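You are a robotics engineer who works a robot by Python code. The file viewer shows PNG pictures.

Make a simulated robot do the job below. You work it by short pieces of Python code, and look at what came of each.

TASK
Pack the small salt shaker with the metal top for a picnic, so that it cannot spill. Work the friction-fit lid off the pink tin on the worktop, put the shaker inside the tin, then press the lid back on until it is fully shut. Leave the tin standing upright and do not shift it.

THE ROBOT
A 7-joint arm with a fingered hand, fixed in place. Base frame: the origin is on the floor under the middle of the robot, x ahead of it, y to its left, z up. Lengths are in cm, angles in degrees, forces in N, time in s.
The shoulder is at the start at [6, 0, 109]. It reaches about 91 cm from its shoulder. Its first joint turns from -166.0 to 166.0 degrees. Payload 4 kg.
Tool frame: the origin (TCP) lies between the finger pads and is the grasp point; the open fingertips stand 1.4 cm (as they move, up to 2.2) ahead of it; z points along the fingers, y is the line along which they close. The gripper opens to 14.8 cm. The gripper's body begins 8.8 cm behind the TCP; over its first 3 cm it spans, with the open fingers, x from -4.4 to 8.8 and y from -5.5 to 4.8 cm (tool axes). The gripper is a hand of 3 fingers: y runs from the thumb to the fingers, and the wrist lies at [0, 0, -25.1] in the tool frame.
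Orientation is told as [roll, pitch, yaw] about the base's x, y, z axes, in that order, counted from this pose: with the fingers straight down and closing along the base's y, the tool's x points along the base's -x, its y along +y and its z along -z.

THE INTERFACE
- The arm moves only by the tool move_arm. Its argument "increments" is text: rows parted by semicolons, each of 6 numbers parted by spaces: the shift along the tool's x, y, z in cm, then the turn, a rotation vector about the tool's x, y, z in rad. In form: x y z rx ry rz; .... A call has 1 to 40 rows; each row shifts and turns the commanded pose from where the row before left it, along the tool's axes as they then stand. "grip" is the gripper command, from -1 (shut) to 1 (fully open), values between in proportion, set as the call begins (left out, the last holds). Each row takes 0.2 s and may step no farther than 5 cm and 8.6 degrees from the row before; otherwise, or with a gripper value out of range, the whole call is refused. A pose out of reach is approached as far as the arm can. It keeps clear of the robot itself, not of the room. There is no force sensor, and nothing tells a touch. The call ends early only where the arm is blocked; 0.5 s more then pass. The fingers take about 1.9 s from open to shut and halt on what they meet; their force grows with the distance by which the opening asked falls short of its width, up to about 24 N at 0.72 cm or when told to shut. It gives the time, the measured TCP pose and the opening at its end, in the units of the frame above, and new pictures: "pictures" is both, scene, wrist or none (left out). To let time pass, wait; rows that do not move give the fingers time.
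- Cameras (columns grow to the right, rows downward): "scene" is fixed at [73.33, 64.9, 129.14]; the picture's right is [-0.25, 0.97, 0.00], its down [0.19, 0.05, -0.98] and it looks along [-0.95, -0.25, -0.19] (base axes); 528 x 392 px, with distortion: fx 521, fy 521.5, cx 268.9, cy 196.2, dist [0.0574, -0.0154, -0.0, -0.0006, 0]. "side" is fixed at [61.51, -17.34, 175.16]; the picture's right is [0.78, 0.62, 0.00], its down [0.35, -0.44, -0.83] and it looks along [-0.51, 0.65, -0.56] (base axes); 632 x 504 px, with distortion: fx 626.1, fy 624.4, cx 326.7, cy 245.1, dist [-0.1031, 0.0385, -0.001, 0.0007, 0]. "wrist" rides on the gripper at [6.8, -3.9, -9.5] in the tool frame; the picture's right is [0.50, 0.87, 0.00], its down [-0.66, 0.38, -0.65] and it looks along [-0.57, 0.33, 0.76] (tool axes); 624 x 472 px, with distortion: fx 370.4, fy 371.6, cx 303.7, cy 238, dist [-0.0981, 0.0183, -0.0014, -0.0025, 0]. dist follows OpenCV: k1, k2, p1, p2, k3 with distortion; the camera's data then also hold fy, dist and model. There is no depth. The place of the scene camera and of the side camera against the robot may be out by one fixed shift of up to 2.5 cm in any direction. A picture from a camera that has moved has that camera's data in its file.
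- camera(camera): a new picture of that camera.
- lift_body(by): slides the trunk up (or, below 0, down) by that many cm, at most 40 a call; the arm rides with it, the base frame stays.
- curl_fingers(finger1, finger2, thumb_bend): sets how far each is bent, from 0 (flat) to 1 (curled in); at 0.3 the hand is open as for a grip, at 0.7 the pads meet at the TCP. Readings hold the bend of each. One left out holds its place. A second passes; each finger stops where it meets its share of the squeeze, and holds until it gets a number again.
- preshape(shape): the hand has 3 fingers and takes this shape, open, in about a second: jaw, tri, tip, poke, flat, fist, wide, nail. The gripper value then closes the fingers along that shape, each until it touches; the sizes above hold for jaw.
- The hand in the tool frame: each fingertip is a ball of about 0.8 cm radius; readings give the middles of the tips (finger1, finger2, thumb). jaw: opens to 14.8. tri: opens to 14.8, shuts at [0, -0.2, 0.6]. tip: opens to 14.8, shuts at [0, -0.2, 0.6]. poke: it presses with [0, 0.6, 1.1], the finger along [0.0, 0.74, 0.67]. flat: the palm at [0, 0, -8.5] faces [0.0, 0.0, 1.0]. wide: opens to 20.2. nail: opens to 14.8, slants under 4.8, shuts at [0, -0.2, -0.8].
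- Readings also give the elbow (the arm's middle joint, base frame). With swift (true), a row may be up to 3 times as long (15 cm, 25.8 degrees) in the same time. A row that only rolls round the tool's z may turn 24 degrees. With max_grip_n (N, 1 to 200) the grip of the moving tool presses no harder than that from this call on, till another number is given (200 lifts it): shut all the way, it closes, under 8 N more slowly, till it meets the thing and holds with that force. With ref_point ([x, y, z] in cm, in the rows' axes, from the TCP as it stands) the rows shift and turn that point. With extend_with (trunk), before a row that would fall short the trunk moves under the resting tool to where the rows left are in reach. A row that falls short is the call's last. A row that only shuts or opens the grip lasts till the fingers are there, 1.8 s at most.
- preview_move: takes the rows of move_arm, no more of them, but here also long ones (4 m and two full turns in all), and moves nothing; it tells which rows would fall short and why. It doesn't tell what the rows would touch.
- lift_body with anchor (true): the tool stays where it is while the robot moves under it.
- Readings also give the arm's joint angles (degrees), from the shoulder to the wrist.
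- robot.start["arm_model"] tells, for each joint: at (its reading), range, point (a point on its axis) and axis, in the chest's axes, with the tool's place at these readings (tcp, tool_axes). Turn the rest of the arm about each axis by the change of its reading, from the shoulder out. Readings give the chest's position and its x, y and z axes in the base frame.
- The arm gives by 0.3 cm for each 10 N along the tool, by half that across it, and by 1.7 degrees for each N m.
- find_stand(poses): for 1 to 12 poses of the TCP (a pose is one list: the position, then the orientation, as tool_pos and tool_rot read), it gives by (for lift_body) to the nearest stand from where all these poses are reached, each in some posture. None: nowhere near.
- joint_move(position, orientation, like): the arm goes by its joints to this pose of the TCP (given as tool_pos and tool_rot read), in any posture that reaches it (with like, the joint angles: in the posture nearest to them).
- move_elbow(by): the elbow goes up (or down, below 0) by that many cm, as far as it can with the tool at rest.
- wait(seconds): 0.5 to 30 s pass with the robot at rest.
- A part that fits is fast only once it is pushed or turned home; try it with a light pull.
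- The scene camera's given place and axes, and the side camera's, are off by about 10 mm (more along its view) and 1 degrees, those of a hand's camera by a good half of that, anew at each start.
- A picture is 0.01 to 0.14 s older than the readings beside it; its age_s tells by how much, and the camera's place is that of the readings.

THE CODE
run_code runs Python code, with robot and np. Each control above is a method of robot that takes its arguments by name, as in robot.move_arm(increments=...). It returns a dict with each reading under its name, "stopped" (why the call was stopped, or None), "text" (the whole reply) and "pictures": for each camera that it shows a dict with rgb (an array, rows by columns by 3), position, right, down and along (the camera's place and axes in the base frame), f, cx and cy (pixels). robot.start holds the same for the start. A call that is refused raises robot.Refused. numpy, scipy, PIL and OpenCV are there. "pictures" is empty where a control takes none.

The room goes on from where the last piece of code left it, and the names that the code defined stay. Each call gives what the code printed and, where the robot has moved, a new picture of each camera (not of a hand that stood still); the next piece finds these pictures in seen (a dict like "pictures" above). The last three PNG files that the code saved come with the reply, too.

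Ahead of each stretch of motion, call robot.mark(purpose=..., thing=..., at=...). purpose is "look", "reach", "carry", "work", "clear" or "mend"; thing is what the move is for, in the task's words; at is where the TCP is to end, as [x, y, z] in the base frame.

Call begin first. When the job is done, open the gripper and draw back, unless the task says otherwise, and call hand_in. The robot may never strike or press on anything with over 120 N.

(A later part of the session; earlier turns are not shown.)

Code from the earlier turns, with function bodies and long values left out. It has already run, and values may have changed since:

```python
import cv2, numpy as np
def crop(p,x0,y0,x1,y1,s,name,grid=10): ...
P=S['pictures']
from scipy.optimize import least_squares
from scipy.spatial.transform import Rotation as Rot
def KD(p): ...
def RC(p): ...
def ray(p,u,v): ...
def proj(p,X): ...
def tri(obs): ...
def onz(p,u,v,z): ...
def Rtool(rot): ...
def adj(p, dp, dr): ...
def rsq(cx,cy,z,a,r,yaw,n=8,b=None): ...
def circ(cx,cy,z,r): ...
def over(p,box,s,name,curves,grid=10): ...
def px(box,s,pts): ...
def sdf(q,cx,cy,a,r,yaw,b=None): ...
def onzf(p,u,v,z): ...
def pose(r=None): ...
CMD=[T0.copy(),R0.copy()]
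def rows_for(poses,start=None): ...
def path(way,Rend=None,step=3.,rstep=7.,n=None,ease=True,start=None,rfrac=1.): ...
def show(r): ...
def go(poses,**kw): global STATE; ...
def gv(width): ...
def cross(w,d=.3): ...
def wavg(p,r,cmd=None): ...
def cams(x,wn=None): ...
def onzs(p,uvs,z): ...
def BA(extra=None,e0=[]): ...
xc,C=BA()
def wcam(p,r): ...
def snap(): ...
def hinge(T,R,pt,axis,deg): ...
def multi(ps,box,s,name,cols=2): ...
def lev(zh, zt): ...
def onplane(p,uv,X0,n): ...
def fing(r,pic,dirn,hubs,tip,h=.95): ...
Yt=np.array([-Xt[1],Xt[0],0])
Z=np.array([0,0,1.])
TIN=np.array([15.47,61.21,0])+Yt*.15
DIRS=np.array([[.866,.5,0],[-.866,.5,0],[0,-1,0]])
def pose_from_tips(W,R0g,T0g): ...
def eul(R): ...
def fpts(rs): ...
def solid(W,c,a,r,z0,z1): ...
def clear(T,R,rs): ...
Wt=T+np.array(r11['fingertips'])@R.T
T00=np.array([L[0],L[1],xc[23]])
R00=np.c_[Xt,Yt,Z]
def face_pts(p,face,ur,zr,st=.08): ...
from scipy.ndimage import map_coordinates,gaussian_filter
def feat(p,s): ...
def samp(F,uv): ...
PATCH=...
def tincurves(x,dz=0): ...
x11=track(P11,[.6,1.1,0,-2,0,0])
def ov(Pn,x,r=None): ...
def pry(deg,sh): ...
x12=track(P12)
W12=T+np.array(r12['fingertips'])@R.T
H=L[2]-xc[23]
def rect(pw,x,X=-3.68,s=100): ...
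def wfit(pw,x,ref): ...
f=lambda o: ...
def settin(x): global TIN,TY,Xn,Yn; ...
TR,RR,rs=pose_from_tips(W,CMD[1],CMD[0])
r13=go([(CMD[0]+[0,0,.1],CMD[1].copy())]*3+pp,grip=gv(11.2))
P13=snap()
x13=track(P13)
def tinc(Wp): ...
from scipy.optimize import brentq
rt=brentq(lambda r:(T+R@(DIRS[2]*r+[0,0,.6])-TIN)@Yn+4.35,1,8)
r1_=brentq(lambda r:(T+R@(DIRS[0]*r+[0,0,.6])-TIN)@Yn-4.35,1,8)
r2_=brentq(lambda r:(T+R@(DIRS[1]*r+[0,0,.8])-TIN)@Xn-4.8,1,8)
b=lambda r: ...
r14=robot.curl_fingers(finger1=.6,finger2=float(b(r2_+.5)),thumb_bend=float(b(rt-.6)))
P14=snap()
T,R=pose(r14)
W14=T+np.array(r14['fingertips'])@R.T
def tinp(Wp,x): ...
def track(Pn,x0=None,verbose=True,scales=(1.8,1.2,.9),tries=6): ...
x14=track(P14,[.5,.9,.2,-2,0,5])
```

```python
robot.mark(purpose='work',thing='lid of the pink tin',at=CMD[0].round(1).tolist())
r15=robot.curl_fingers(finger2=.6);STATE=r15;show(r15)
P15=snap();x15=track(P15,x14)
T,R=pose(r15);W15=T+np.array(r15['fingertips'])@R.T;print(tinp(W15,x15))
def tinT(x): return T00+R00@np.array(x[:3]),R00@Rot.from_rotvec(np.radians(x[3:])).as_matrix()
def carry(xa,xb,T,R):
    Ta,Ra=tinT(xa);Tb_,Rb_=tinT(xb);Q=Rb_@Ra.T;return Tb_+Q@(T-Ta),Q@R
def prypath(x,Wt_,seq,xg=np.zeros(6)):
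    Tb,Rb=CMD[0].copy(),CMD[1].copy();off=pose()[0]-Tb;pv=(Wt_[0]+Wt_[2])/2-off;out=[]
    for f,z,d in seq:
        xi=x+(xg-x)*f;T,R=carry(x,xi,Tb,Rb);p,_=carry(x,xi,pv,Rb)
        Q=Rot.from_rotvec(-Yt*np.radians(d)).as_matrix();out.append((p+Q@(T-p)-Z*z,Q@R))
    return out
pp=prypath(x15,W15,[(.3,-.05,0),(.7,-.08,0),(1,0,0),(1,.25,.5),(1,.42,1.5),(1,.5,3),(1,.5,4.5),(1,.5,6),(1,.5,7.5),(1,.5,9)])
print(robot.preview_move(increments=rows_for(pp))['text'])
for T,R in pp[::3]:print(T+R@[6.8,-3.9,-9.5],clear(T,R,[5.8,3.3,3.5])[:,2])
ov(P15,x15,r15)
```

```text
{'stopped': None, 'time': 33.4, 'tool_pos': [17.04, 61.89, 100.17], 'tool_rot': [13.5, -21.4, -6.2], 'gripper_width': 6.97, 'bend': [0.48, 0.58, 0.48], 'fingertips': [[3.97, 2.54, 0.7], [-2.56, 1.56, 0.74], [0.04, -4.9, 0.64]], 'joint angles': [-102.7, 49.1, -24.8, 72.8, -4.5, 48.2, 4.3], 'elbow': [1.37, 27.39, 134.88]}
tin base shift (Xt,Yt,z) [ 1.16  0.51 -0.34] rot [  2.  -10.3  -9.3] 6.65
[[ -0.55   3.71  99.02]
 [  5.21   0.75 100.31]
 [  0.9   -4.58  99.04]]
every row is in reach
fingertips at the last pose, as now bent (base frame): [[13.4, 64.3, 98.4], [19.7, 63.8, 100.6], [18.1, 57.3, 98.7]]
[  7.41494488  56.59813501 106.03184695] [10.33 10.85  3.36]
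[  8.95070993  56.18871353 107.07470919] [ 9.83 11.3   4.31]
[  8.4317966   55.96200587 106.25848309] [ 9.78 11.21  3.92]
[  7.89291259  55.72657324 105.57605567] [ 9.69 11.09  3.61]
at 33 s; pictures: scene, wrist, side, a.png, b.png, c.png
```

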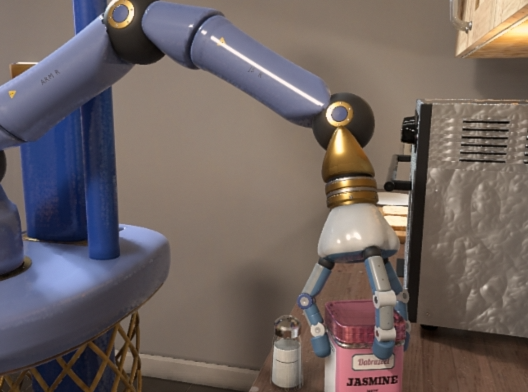

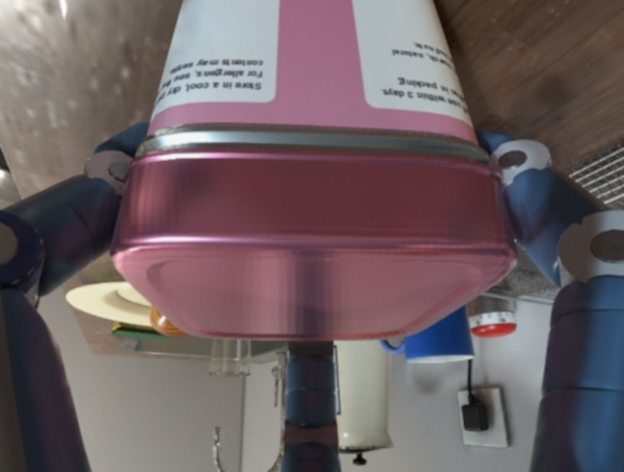

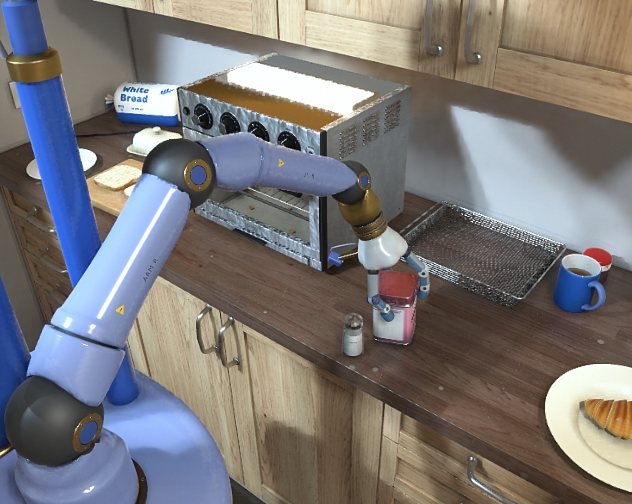

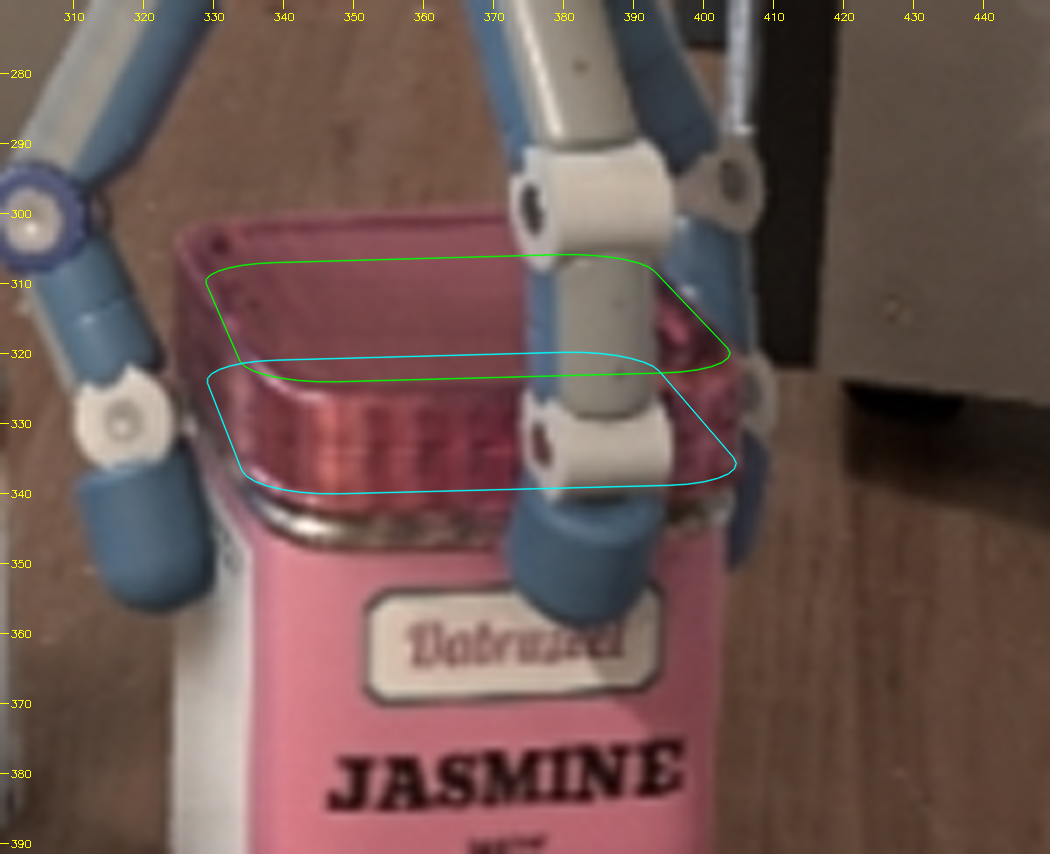

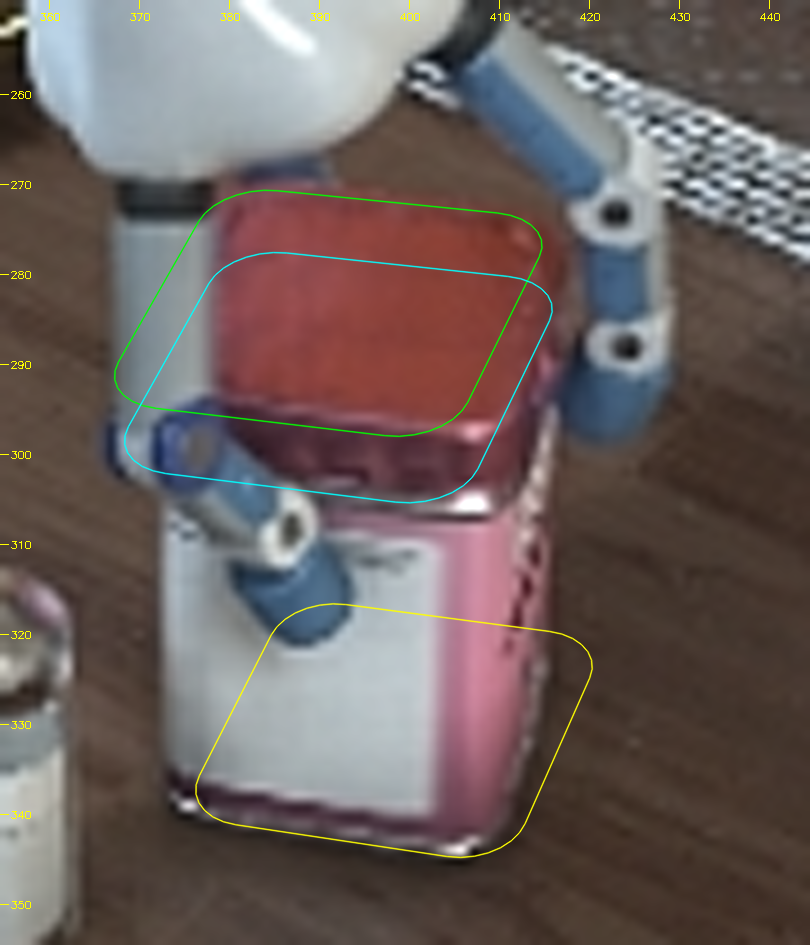

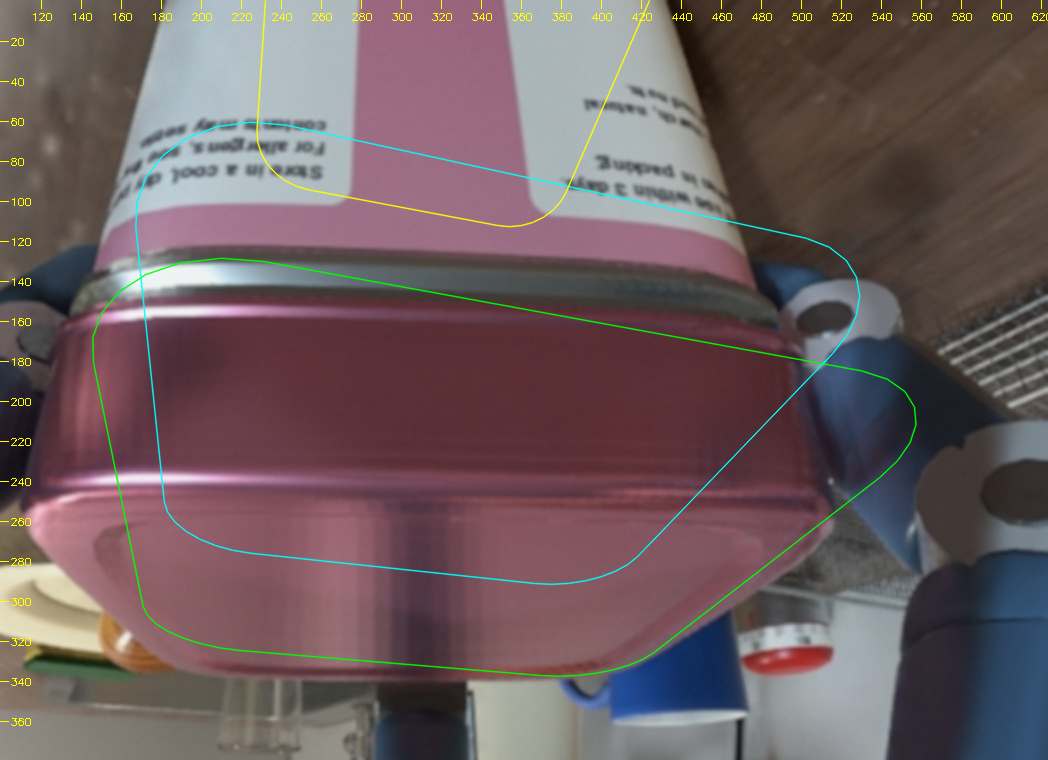

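```python
x15=track(P15,[.3,0,.05,0,-1.5,-3],tries=4);print(tinp(W15,x15));ov(P15,x15,r15)
```

```text
tin base shift (Xt,Yt,z) [ 1.16  0.51 -0.34] rot [  2.  -10.3  -9.3] 6.65
[[ -0.55   3.71  99.02]
 [  5.21   0.75 100.31]
 [  0.9   -4.58  99.04]]
at 33 s; pictures: a.png, b.png, c.png
```

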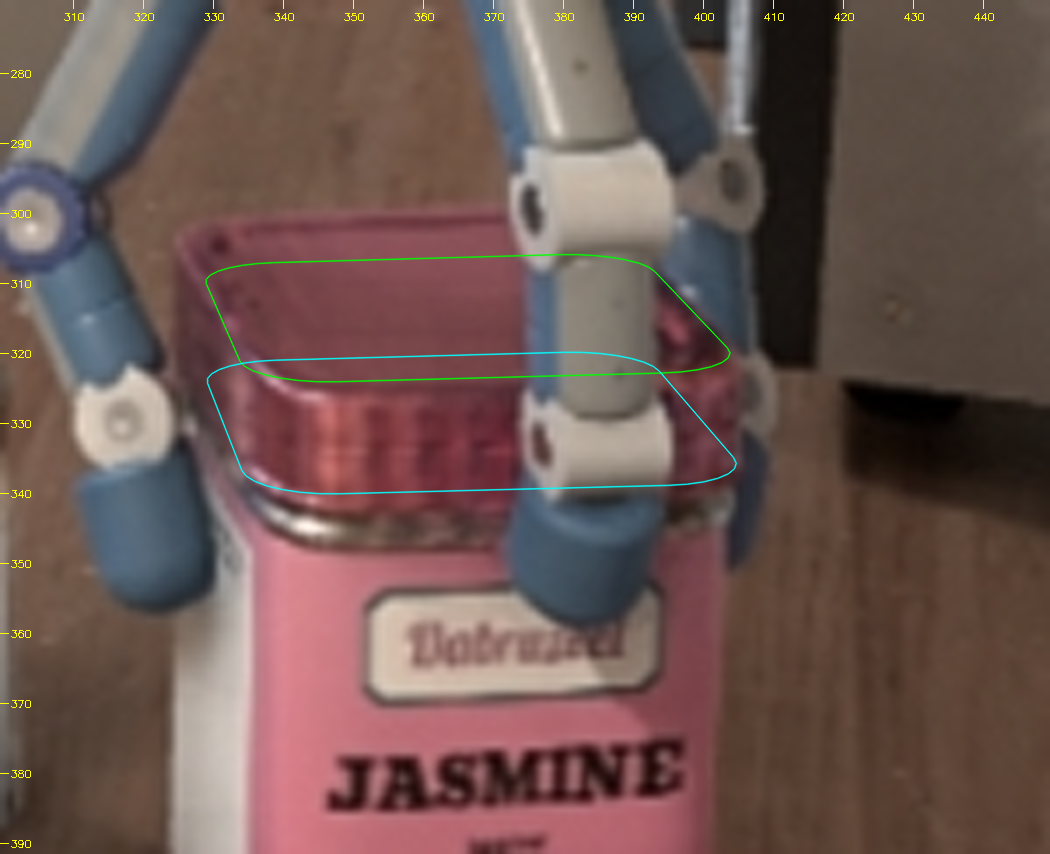

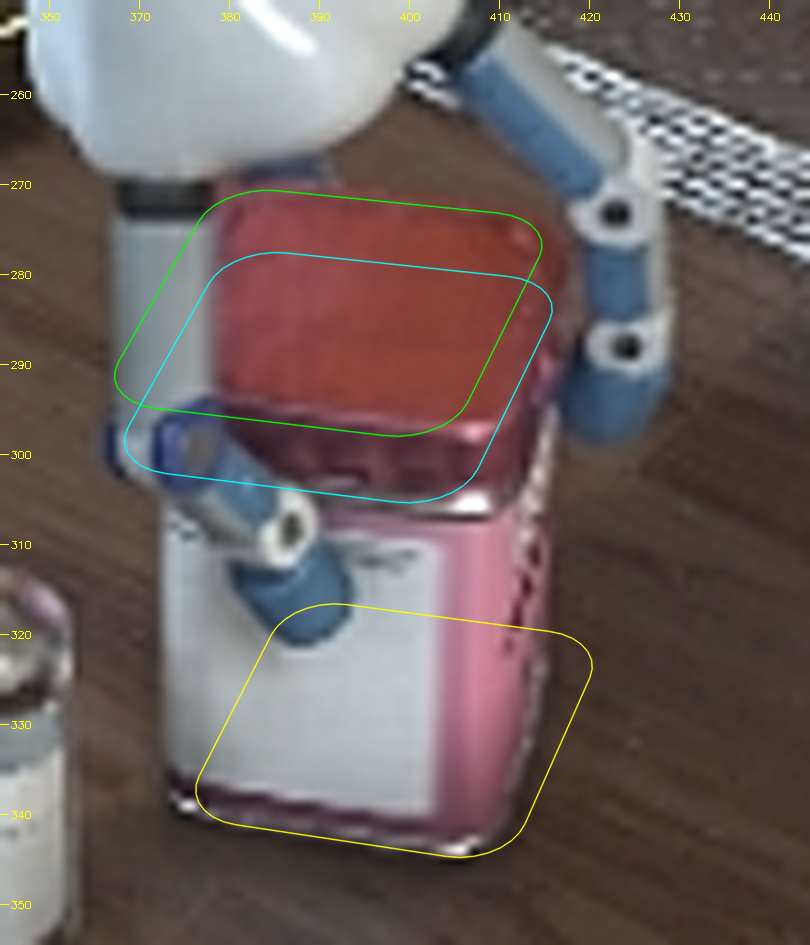

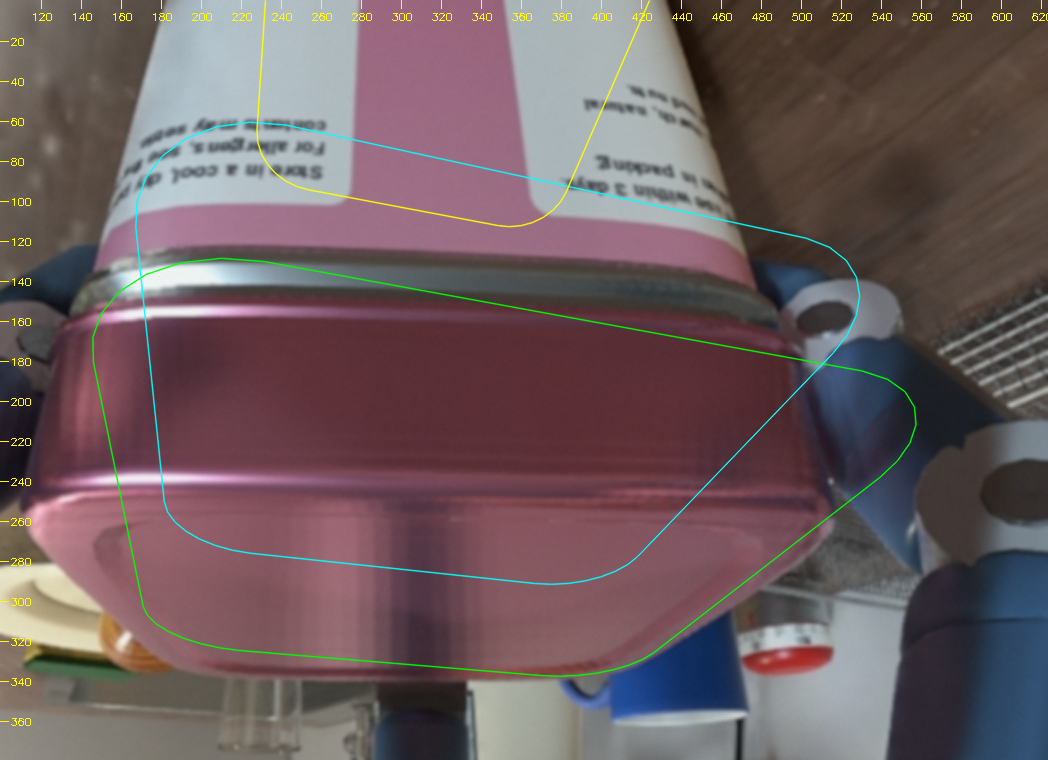

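```python
w13=wcam(P13['wrist'],r13);x13c=np.array([-.05,.25,0,0,0,3.1])
QW=face_pts(0,'-x',(-2.6,2.6),(H-4.3,H-1.9),.1)
def uvs(p,x,q): T,R=tinT(x);return proj(p,T+q@R.T)
def bluemask(p):
    im=p['rgb'].astype(int);m=(im[...,2]>im[...,0]+22)&(im[...,0]<150)
    return 1-gaussian_filter(cv2.dilate(m.astype(np.uint8),np.ones((9,9),np.uint8)).astype(float),1)
def track(Pn,r=None,x0=None,scales=(2.2,1.4,.9)):
    x0=np.zeros(6) if x0 is None else np.array(x0,float);x=x0.copy()
    for s in scales:
        it=[]
        for k,n,q in PATCH:
            q=q[::3];it.append((C[n],feat(Pn[k],s),q,samp(feat(P[k],s),uvs(C[n],np.zeros(6),q)),samp(bluemask(Pn[k]),uvs(C[n],x,q))))
        if r is not None:
            w=wcam(Pn['wrist'],r);it.append((w,feat(Pn['wrist'],s*3),QW,samp(feat(w13,s*3),uvs(w13,x13c,QW)),1.))
        f=lambda x:np.r_[np.concatenate([(samp(F,uvs(c,x,q))-rf)*m for c,F,q,rf,m in it]),np.repeat((x-x0)[3:]*.01,20),np.repeat((x-x0)[:3]*.04,20)]
        so=least_squares(f,x,loss='cauchy',f_scale=.06,x_scale=[1,1,1,5,5,5],max_nfev=60);x=so.x
    print('tin base shift (Xt,Yt,z)',x[:3].round(2),'rot',x[3:].round(1),round(so.cost,2));return x
x15=track(P15,r15,[.3,0,.05,0,-1.5,-2]);print(tinp(W15,x15));ov(P15,x15,r15)
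```

```text
tin base shift (Xt,Yt,z) [ 0.45 -0.2   0.2 ] rot [-0.1 -2.5 -1.7] 3.0
[[ -0.43   4.27  98.47]
 [  4.66   0.53 100.38]
 [ -0.08  -4.13  98.31]]
at 33 s; pictures: a.png, b.png, c.png
```

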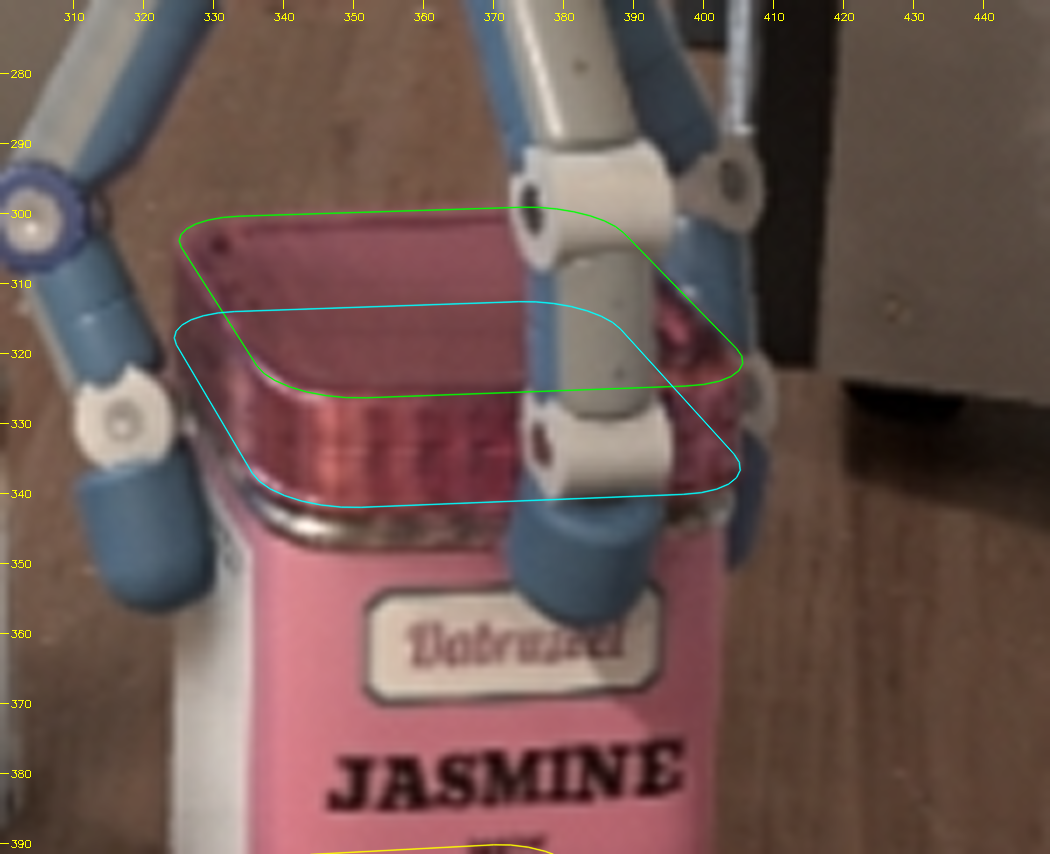

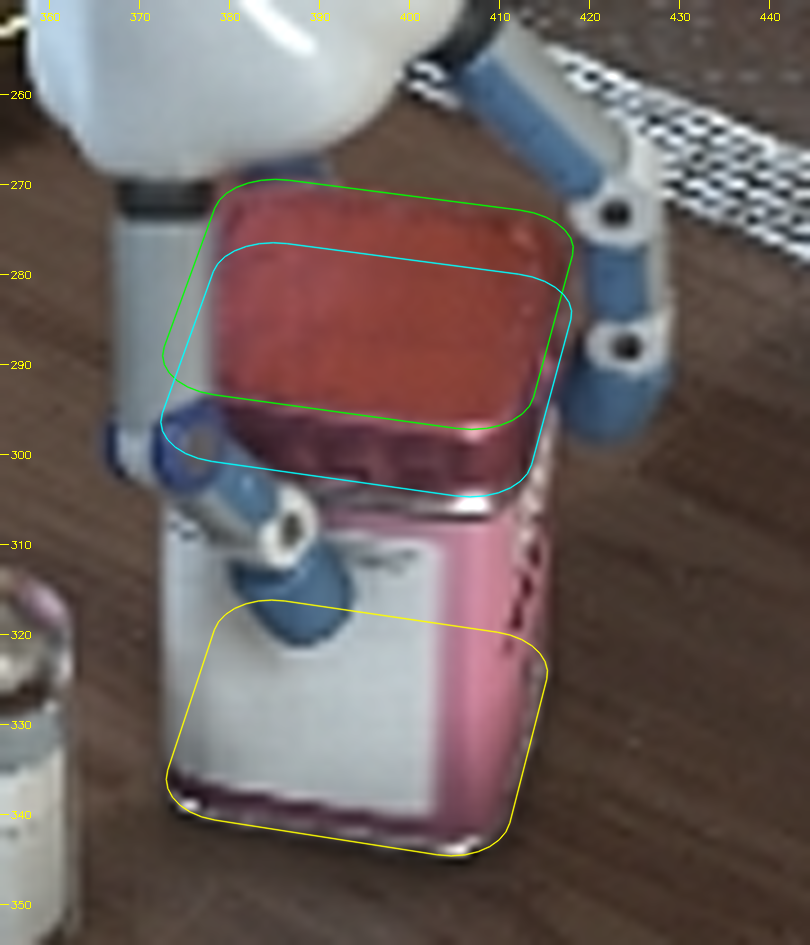

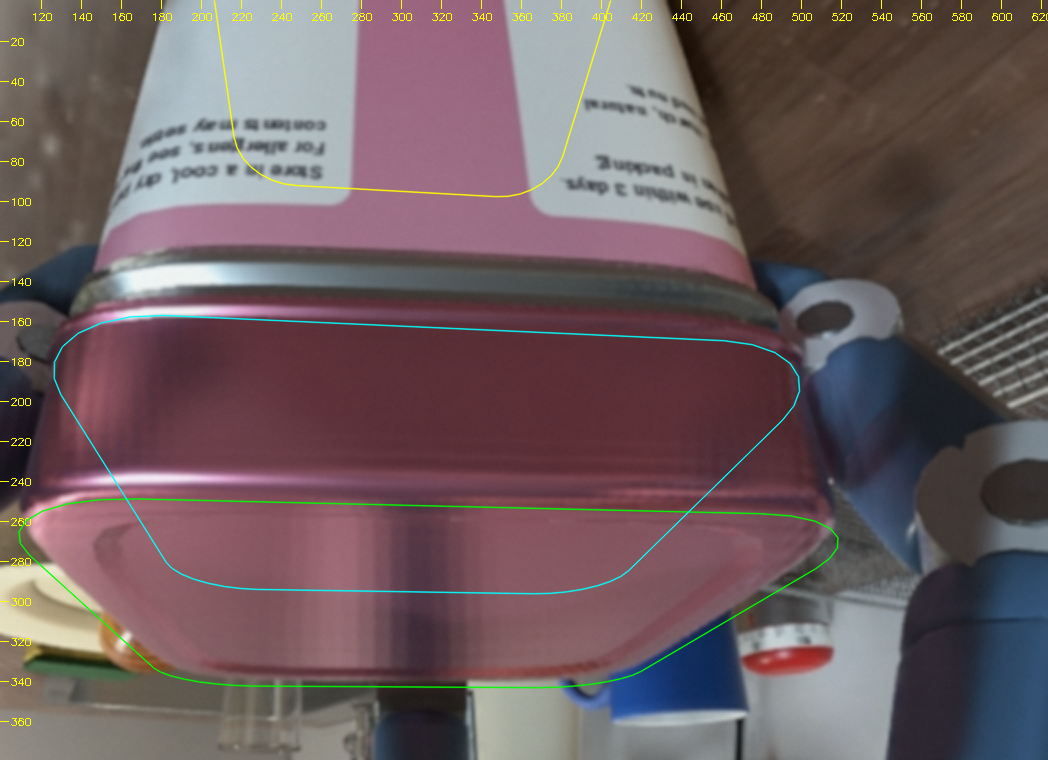

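```python
pp=prypath(x15,W15,[(0,.25,0),(0,.48,.5),(0,.62,1.5),(0,.66,3),(0,.68,4.5),(0,.7,6),(0,.7,7.5),(0,.7,9)])
print(robot.preview_move(increments=rows_for(pp))['text'])
for T,R in pp[::3]:print(T+R@[6.8,-3.9,-9.5],clear(T,R,[4.8,3.,4.9])[:,2])
robot.mark(purpose='work',thing='lid of the pink tin',at=pp[-1][0].round(1).tolist())
r16=go(pp);print(pp[-1][0],eul(pp[-1][1]))
P16=snap();x16=track(P16,r16,x15);ov(P16,x16,r16)
T,R=pose(r16);W16=T+np.array(r16['fingertips'])@R.T;print(tinp(W16,x16))
```

```text
every row is in reach
fingertips at the last pose, as now bent (base frame): [[13.6, 64.8, 97.8], [19.3, 63.1, 100.8], [17.1, 57.2, 97.8]]
[  6.76251409  56.86457458 105.05326756] [10.02 10.37  2.09]
[  6.4440269   56.72543095 104.14747907] [10.   10.26  1.62]
[  6.01195179  56.53666197 103.33140258] [ 9.76 10.1   1.23]
{'stopped': None, 'time': 35.8, 'tool_pos': [16.75, 61.63, 99.82], 'tool_rot': [18.1, -28.8, -8.5], 'gripper_width': 6.95, 'bend': [0.49, 0.57, 0.48], 'fingertips': [[3.89, 2.71, 0.67], [-2.69, 1.68, 0.78], [0.01, -4.9, 0.6]], 'joint angles': [-107.4, 48.9, -25.7, 77.5, -16.8, 43.5, 17.0], 'elbow': [-0.7, 26.76, 134.57]}
[16.49671026 61.66021806 99.57859407] [ 18.17261626 -29.28070326  -8.35349096]
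tin base shift (Xt,Yt,z) [ 0.36 -0.01  0.25] rot [ 0.1 -4.3 -0.5] 3.23
[[ -0.06   4.11  97.89]
 [  4.73   0.19 100.35]
 [ -0.03  -4.43  97.76]]
at 36 s; pictures: scene, wrist, side, a.png, b.png, c.png
```

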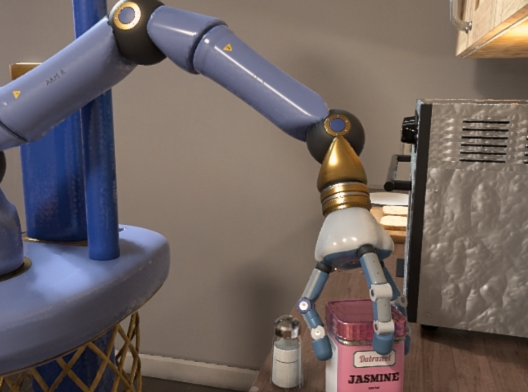

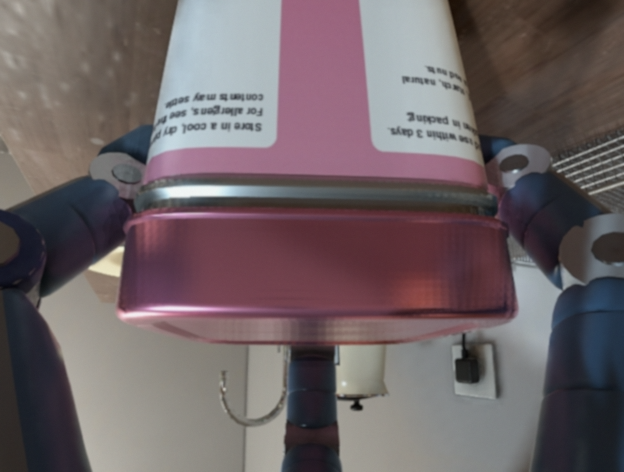

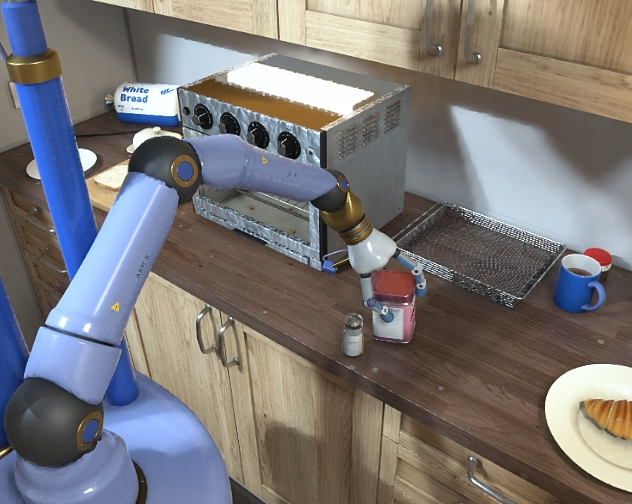

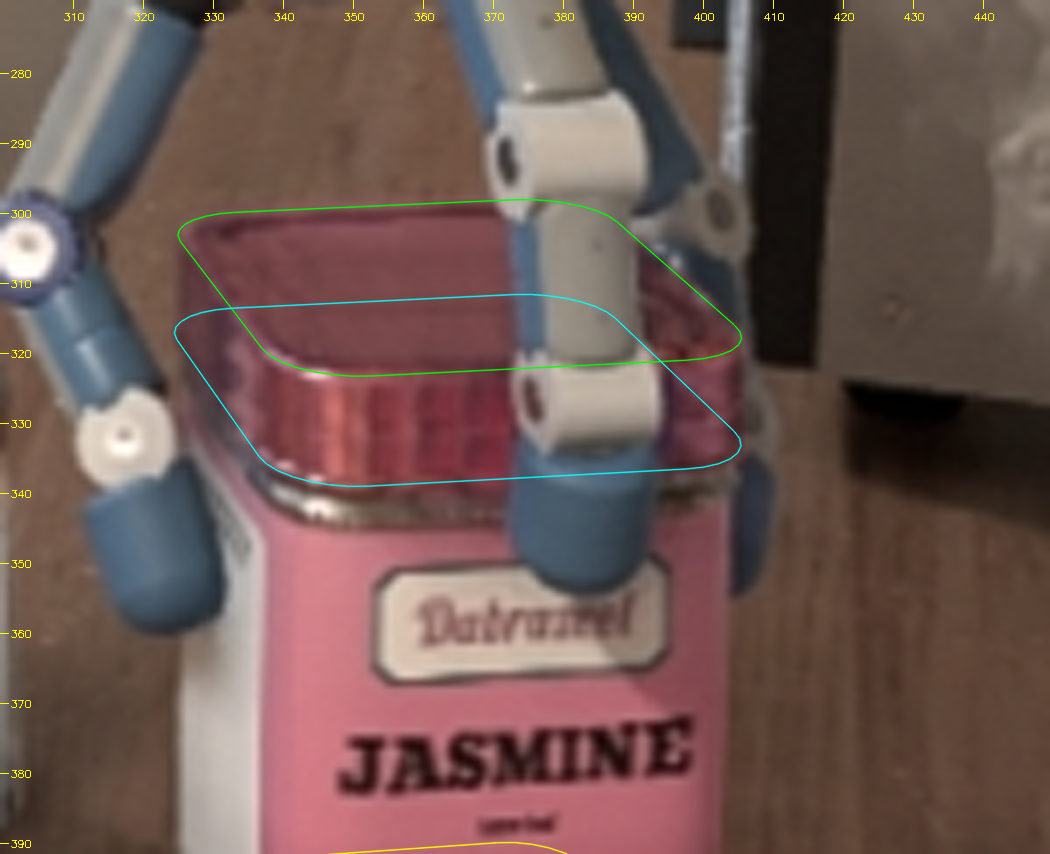

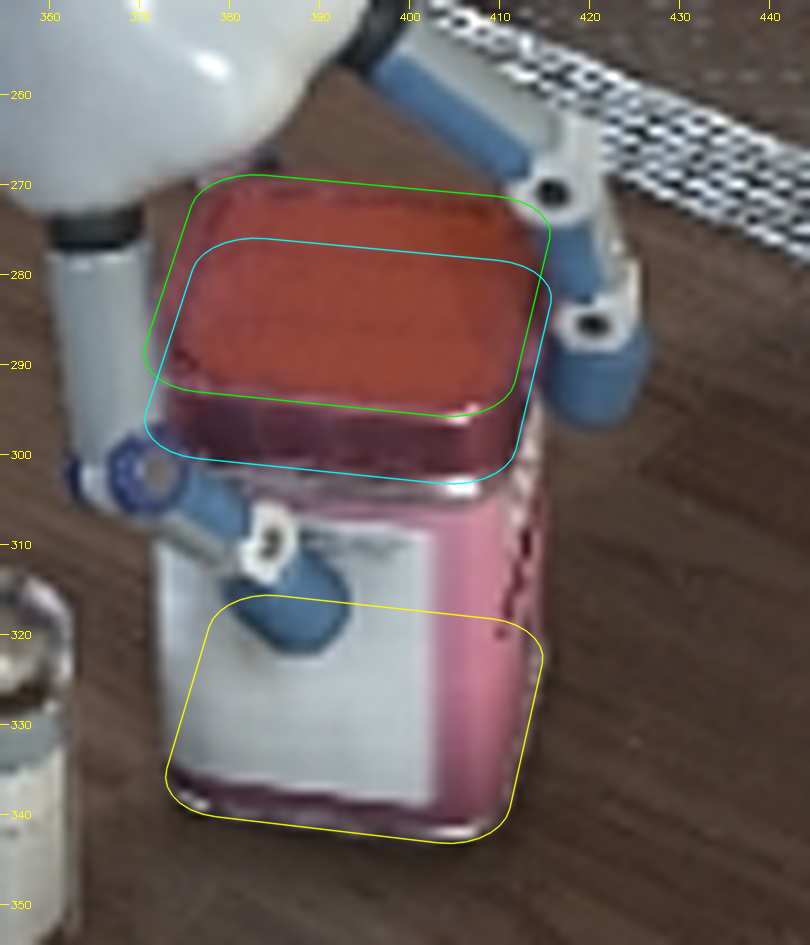

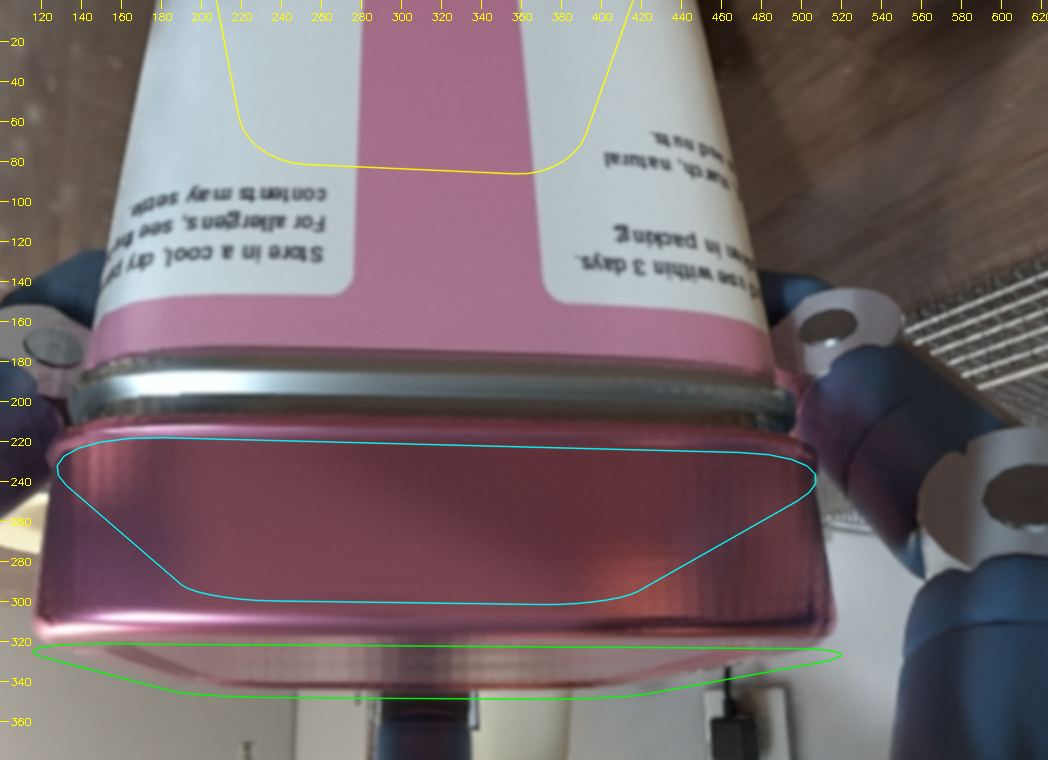

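```python
settin([.36,0,0,0,0,-.5])
U=(Xn+Yn)/2**.5;V=(-Xn+Yn)/2**.5
up=-1.65
W=np.array([TIN+U*up+V*(6.18+up)+Z*99.45,TIN+U*5.55+Z*101.0,TIN+U*up-V*(6.18+up)+Z*99.2])
TD,RD,rs=pose_from_tips(W,Rtool([10,0,38]),TIN+Z*100.5);print(TD,eul(RD),rs);print(clear(TD,RD,rs));print(TD+RD@[6.8,-3.9,-9.5])
off=np.array([.2,0,.13])
mid=TIN+U*.3-V*-.4+Z*100.8
pp=path([mid-off,TD-off],RD,n=9)
for T,R in pp: print(T.round(1),clear(T+off,R,[7.]*3).min(1),(T+R@[6.8,-3.9,-9.5]).round(1))
print(clear(*pose(r16),[7.]*3))
print(robot.preview_move(increments=rows_for(pp))['text'])
```

```text
[ 16.08524751  62.06781535 100.48295752] [  7.98318213 -10.52757567  37.35565693] [5.20543531 4.77599267 5.26016188]
[[ 0.49 -0.06  6.79]
 [-0.01  0.11 12.84]
 [ 0.41 -0.06  6.18]]
[ 12.62733083  52.90960869 107.95758548]
[16.4 61.7 99.7] [1.28 2.25 1.04] [  6.1  56.1 103.4]
[16.3 61.7 99.8] [1.12 2.19 1.47] [  6.5  55.5 103.9]
[ 16.1  61.7 100. ] [1.04 2.05 2.08] [  7.   54.8 104.7]
[ 15.9  61.7 100.2] [1.12 1.8  2.1 ] [  7.8  54.1 105.5]
[ 15.7  61.7 100.4] [1.37 1.56 2.05] [  8.7  53.5 106.3]
[ 15.5  61.8 100.6] [1.71 1.46 1.91] [  9.6  53.1 107. ]
[ 15.6  61.9 100.5] [1.69 1.67 1.78] [ 10.8  53.  107.4]
[ 15.8  62.  100.4] [1.67 1.83 1.67] [ 11.8  52.9 107.7]
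[ 15.9  62.1 100.4] [1.66 1.92 1.6 ] [ 12.4  52.9 107.8]
[[ 1.46  1.35  9.83]
 [ 2.36  3.31 11.56]
 [ 1.94  1.89  0.87]]
every row is in reach
fingertips at the last pose, as now bent (base frame): [[11.5, 62.1, 99.4], [17.2, 65.2, 100.4], [19.2, 58.6, 99.2]]
at 36 s; pictures: scene, wrist, side
```

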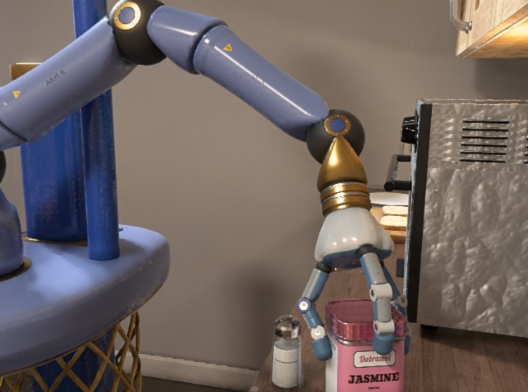

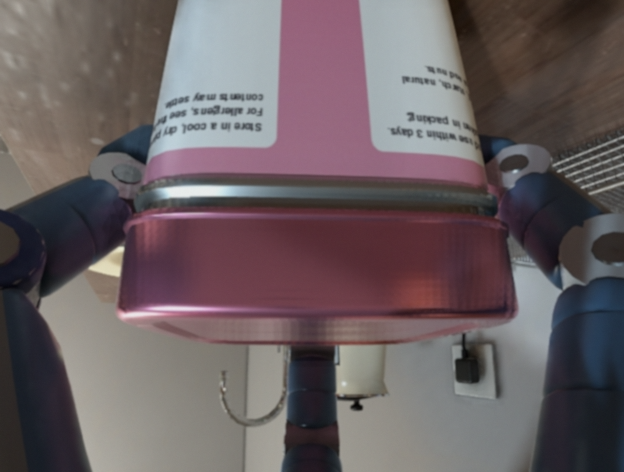

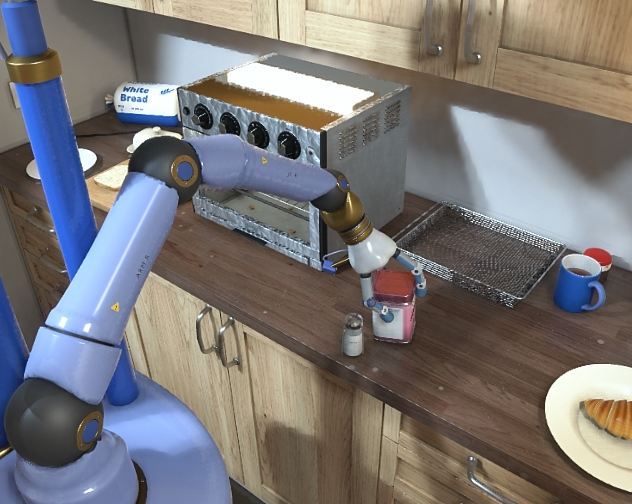

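```python
robot.mark(purpose='mend',thing='pink tin and its lid',at=TD.round(1).tolist())
r=robot.curl_fingers(finger1=.37,finger2=.4,thumb_bend=.41);STATE=r;show(r)
r17=go(pp,grip=gv(11.8),max_grip_n=200)
P17=snap();x17=track(P17,None,[.36,0,0,0,0,-.5]);ov(P17,x17,r17)
T,R=pose(r17);print(tinp(T+np.array(r17['fingertips'])@R.T,x17));print(TD,eul(RD))
```

```text
{'stopped': None, 'time': 37.6, 'tool_pos': [16.67, 61.7, 99.58], 'tool_rot': [18.2, -29.1, -8.5], 'gripper_width': 9.9, 'bend': [0.37, 0.4, 0.4], 'fingertips': [[5.93, 3.42, 0.64], [-5.57, 3.21, 0.6], [-0.03, -6.19, 0.58]], 'joint angles': [-107.7, 49.2, -26.0, 77.7, -17.0, 43.2, 17.3], 'elbow': [-1.18, 26.94, 134.62]}
{'stopped': None, 'time': 39.9, 'tool_pos': [16.17, 62.07, 100.42], 'tool_rot': [8.4, -10.7, 37.3], 'gripper_width': 11.86, 'bend': [0.38, 0.38, 0.38], 'fingertips': [[5.75, 3.3, 0.61], [-5.74, 3.23, 0.63], [-0.04, -6.68, 0.6]], 'joint angles': [-77.8, 45.7, 5.9, 71.1, -7.1, 50.1, -42.8], 'elbow': [11.23, 26.04, 135.78]}
tin base shift (Xt,Yt,z) [ 0.3   0.08 -0.01] rot [ 0.6 -0.4 -0.7] 2.91
[[ -5.56   2.36  99.26]
 [  5.41   5.13 101.26]
 [  2.67  -5.72  98.94]]
[ 16.08524751  62.06781535 100.48295752] [  7.98318213 -10.52757567  37.35565693]
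at 40 s; pictures: scene, wrist, side, a.png, b.png, c.png
```

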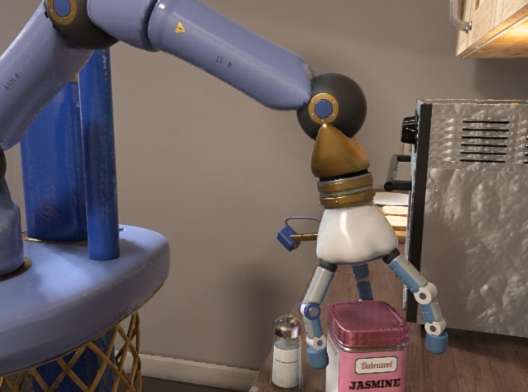

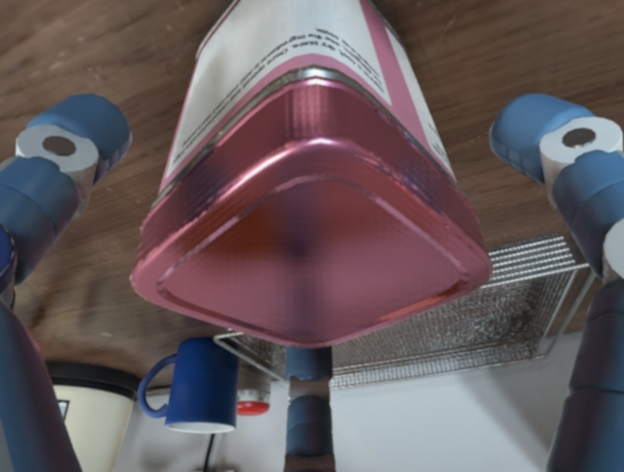

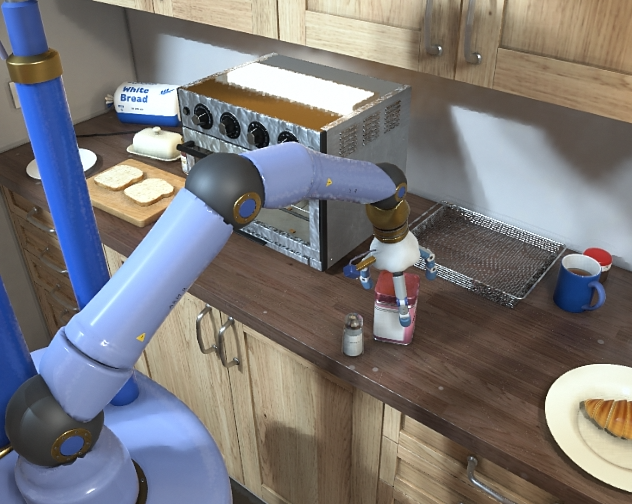

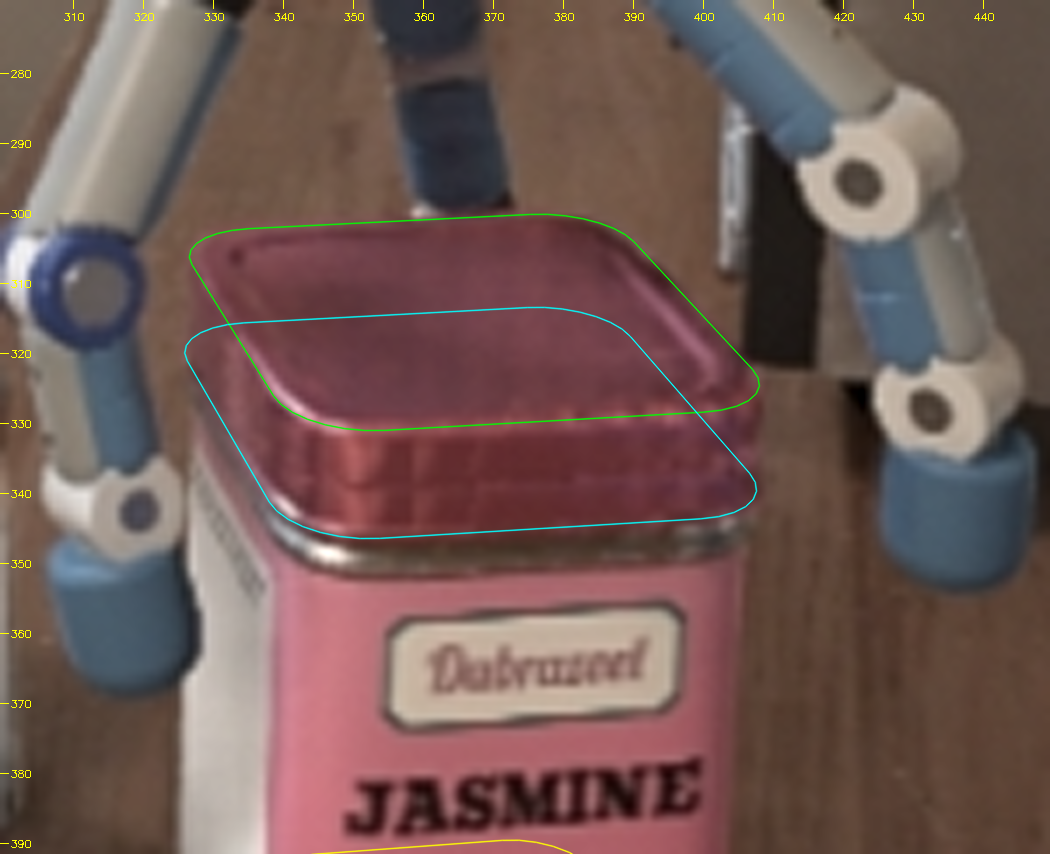

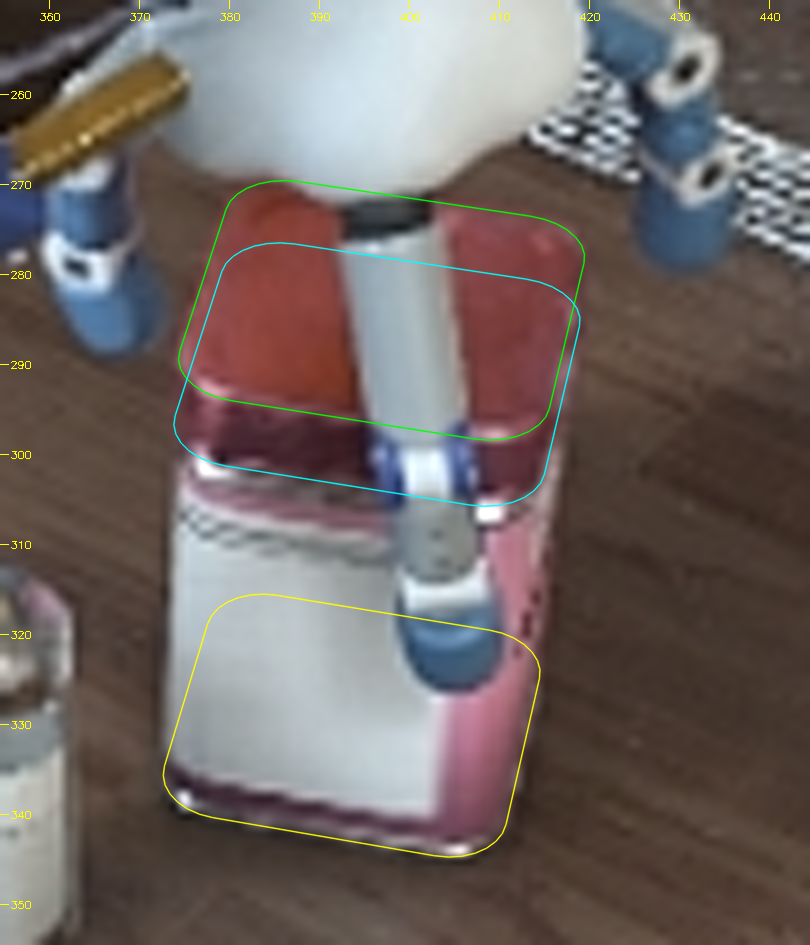

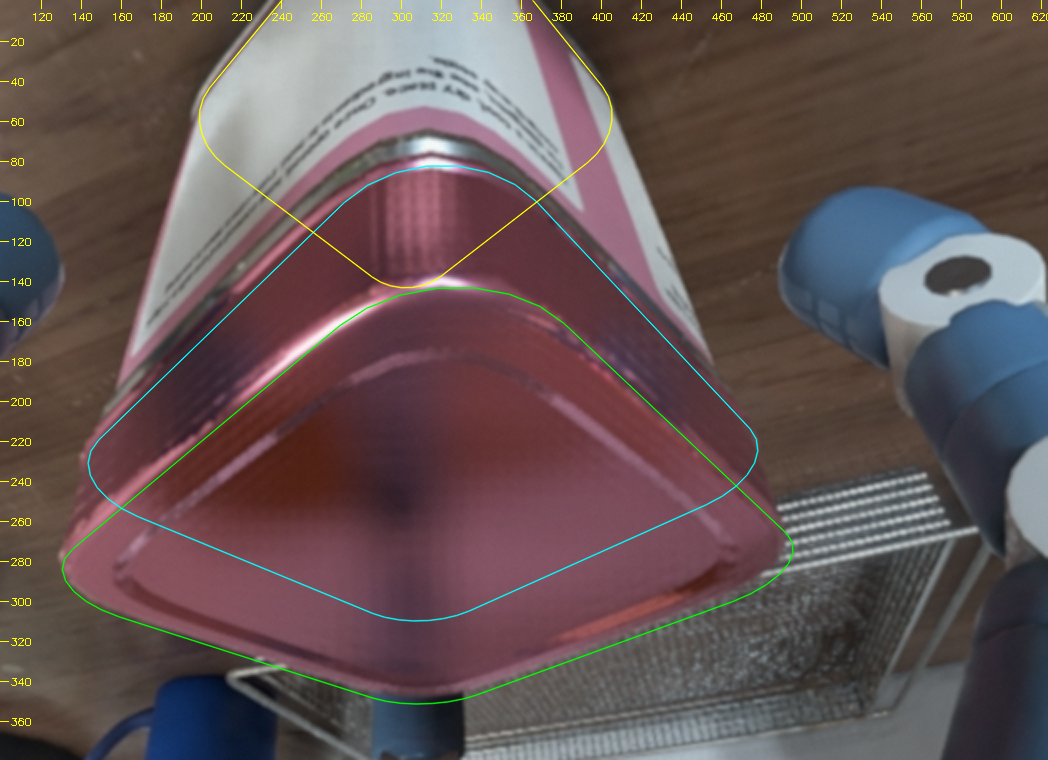

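```python
robot.mark(purpose='reach',thing='pink tin and its lid',at=(TD+[0,0,.15]).round(1).tolist())
Tn=CMD[0]+[0,0,.2]
r18=go([(Tn,CMD[1].copy())]*7,grip=-1,max_grip_n=200)
P18=snap();x18=track(P18,None,x17);ov(P18,x18,r18)
T,R=pose(r18);W18=T+np.array(r18['fingertips'])@R.T;print(tinp(W18,x18),CMD[0])
```

```text
{'stopped': None, 'time': 41.8, 'tool_pos': [16.09, 62.17, 100.48], 'tool_rot': [8.3, -10.8, 37.2], 'gripper_width': 8.57, 'bend': [0.47, 0.48, 0.47], 'fingertips': [[4.43, 2.47, 0.55], [-4.14, 2.42, 0.62], [-0.01, -5.22, 0.57]], 'joint angles': [-77.9, 45.5, 5.7, 71.1, -7.2, 50.3, -42.5], 'elbow': [10.97, 26.01, 136.1]}
tin base shift (Xt,Yt,z) [ 0.24 -0.    0.01] rot [ 0.   0.2 -0.3] 2.01
[[ -4.12   2.05  99.44]
 [  4.07   4.04 100.99]
 [  2.16  -4.24  99.18]] [ 15.88524751  62.06781535 100.55295752]
at 42 s; pictures: scene, wrist, side, a.png, b.png, c.png
```

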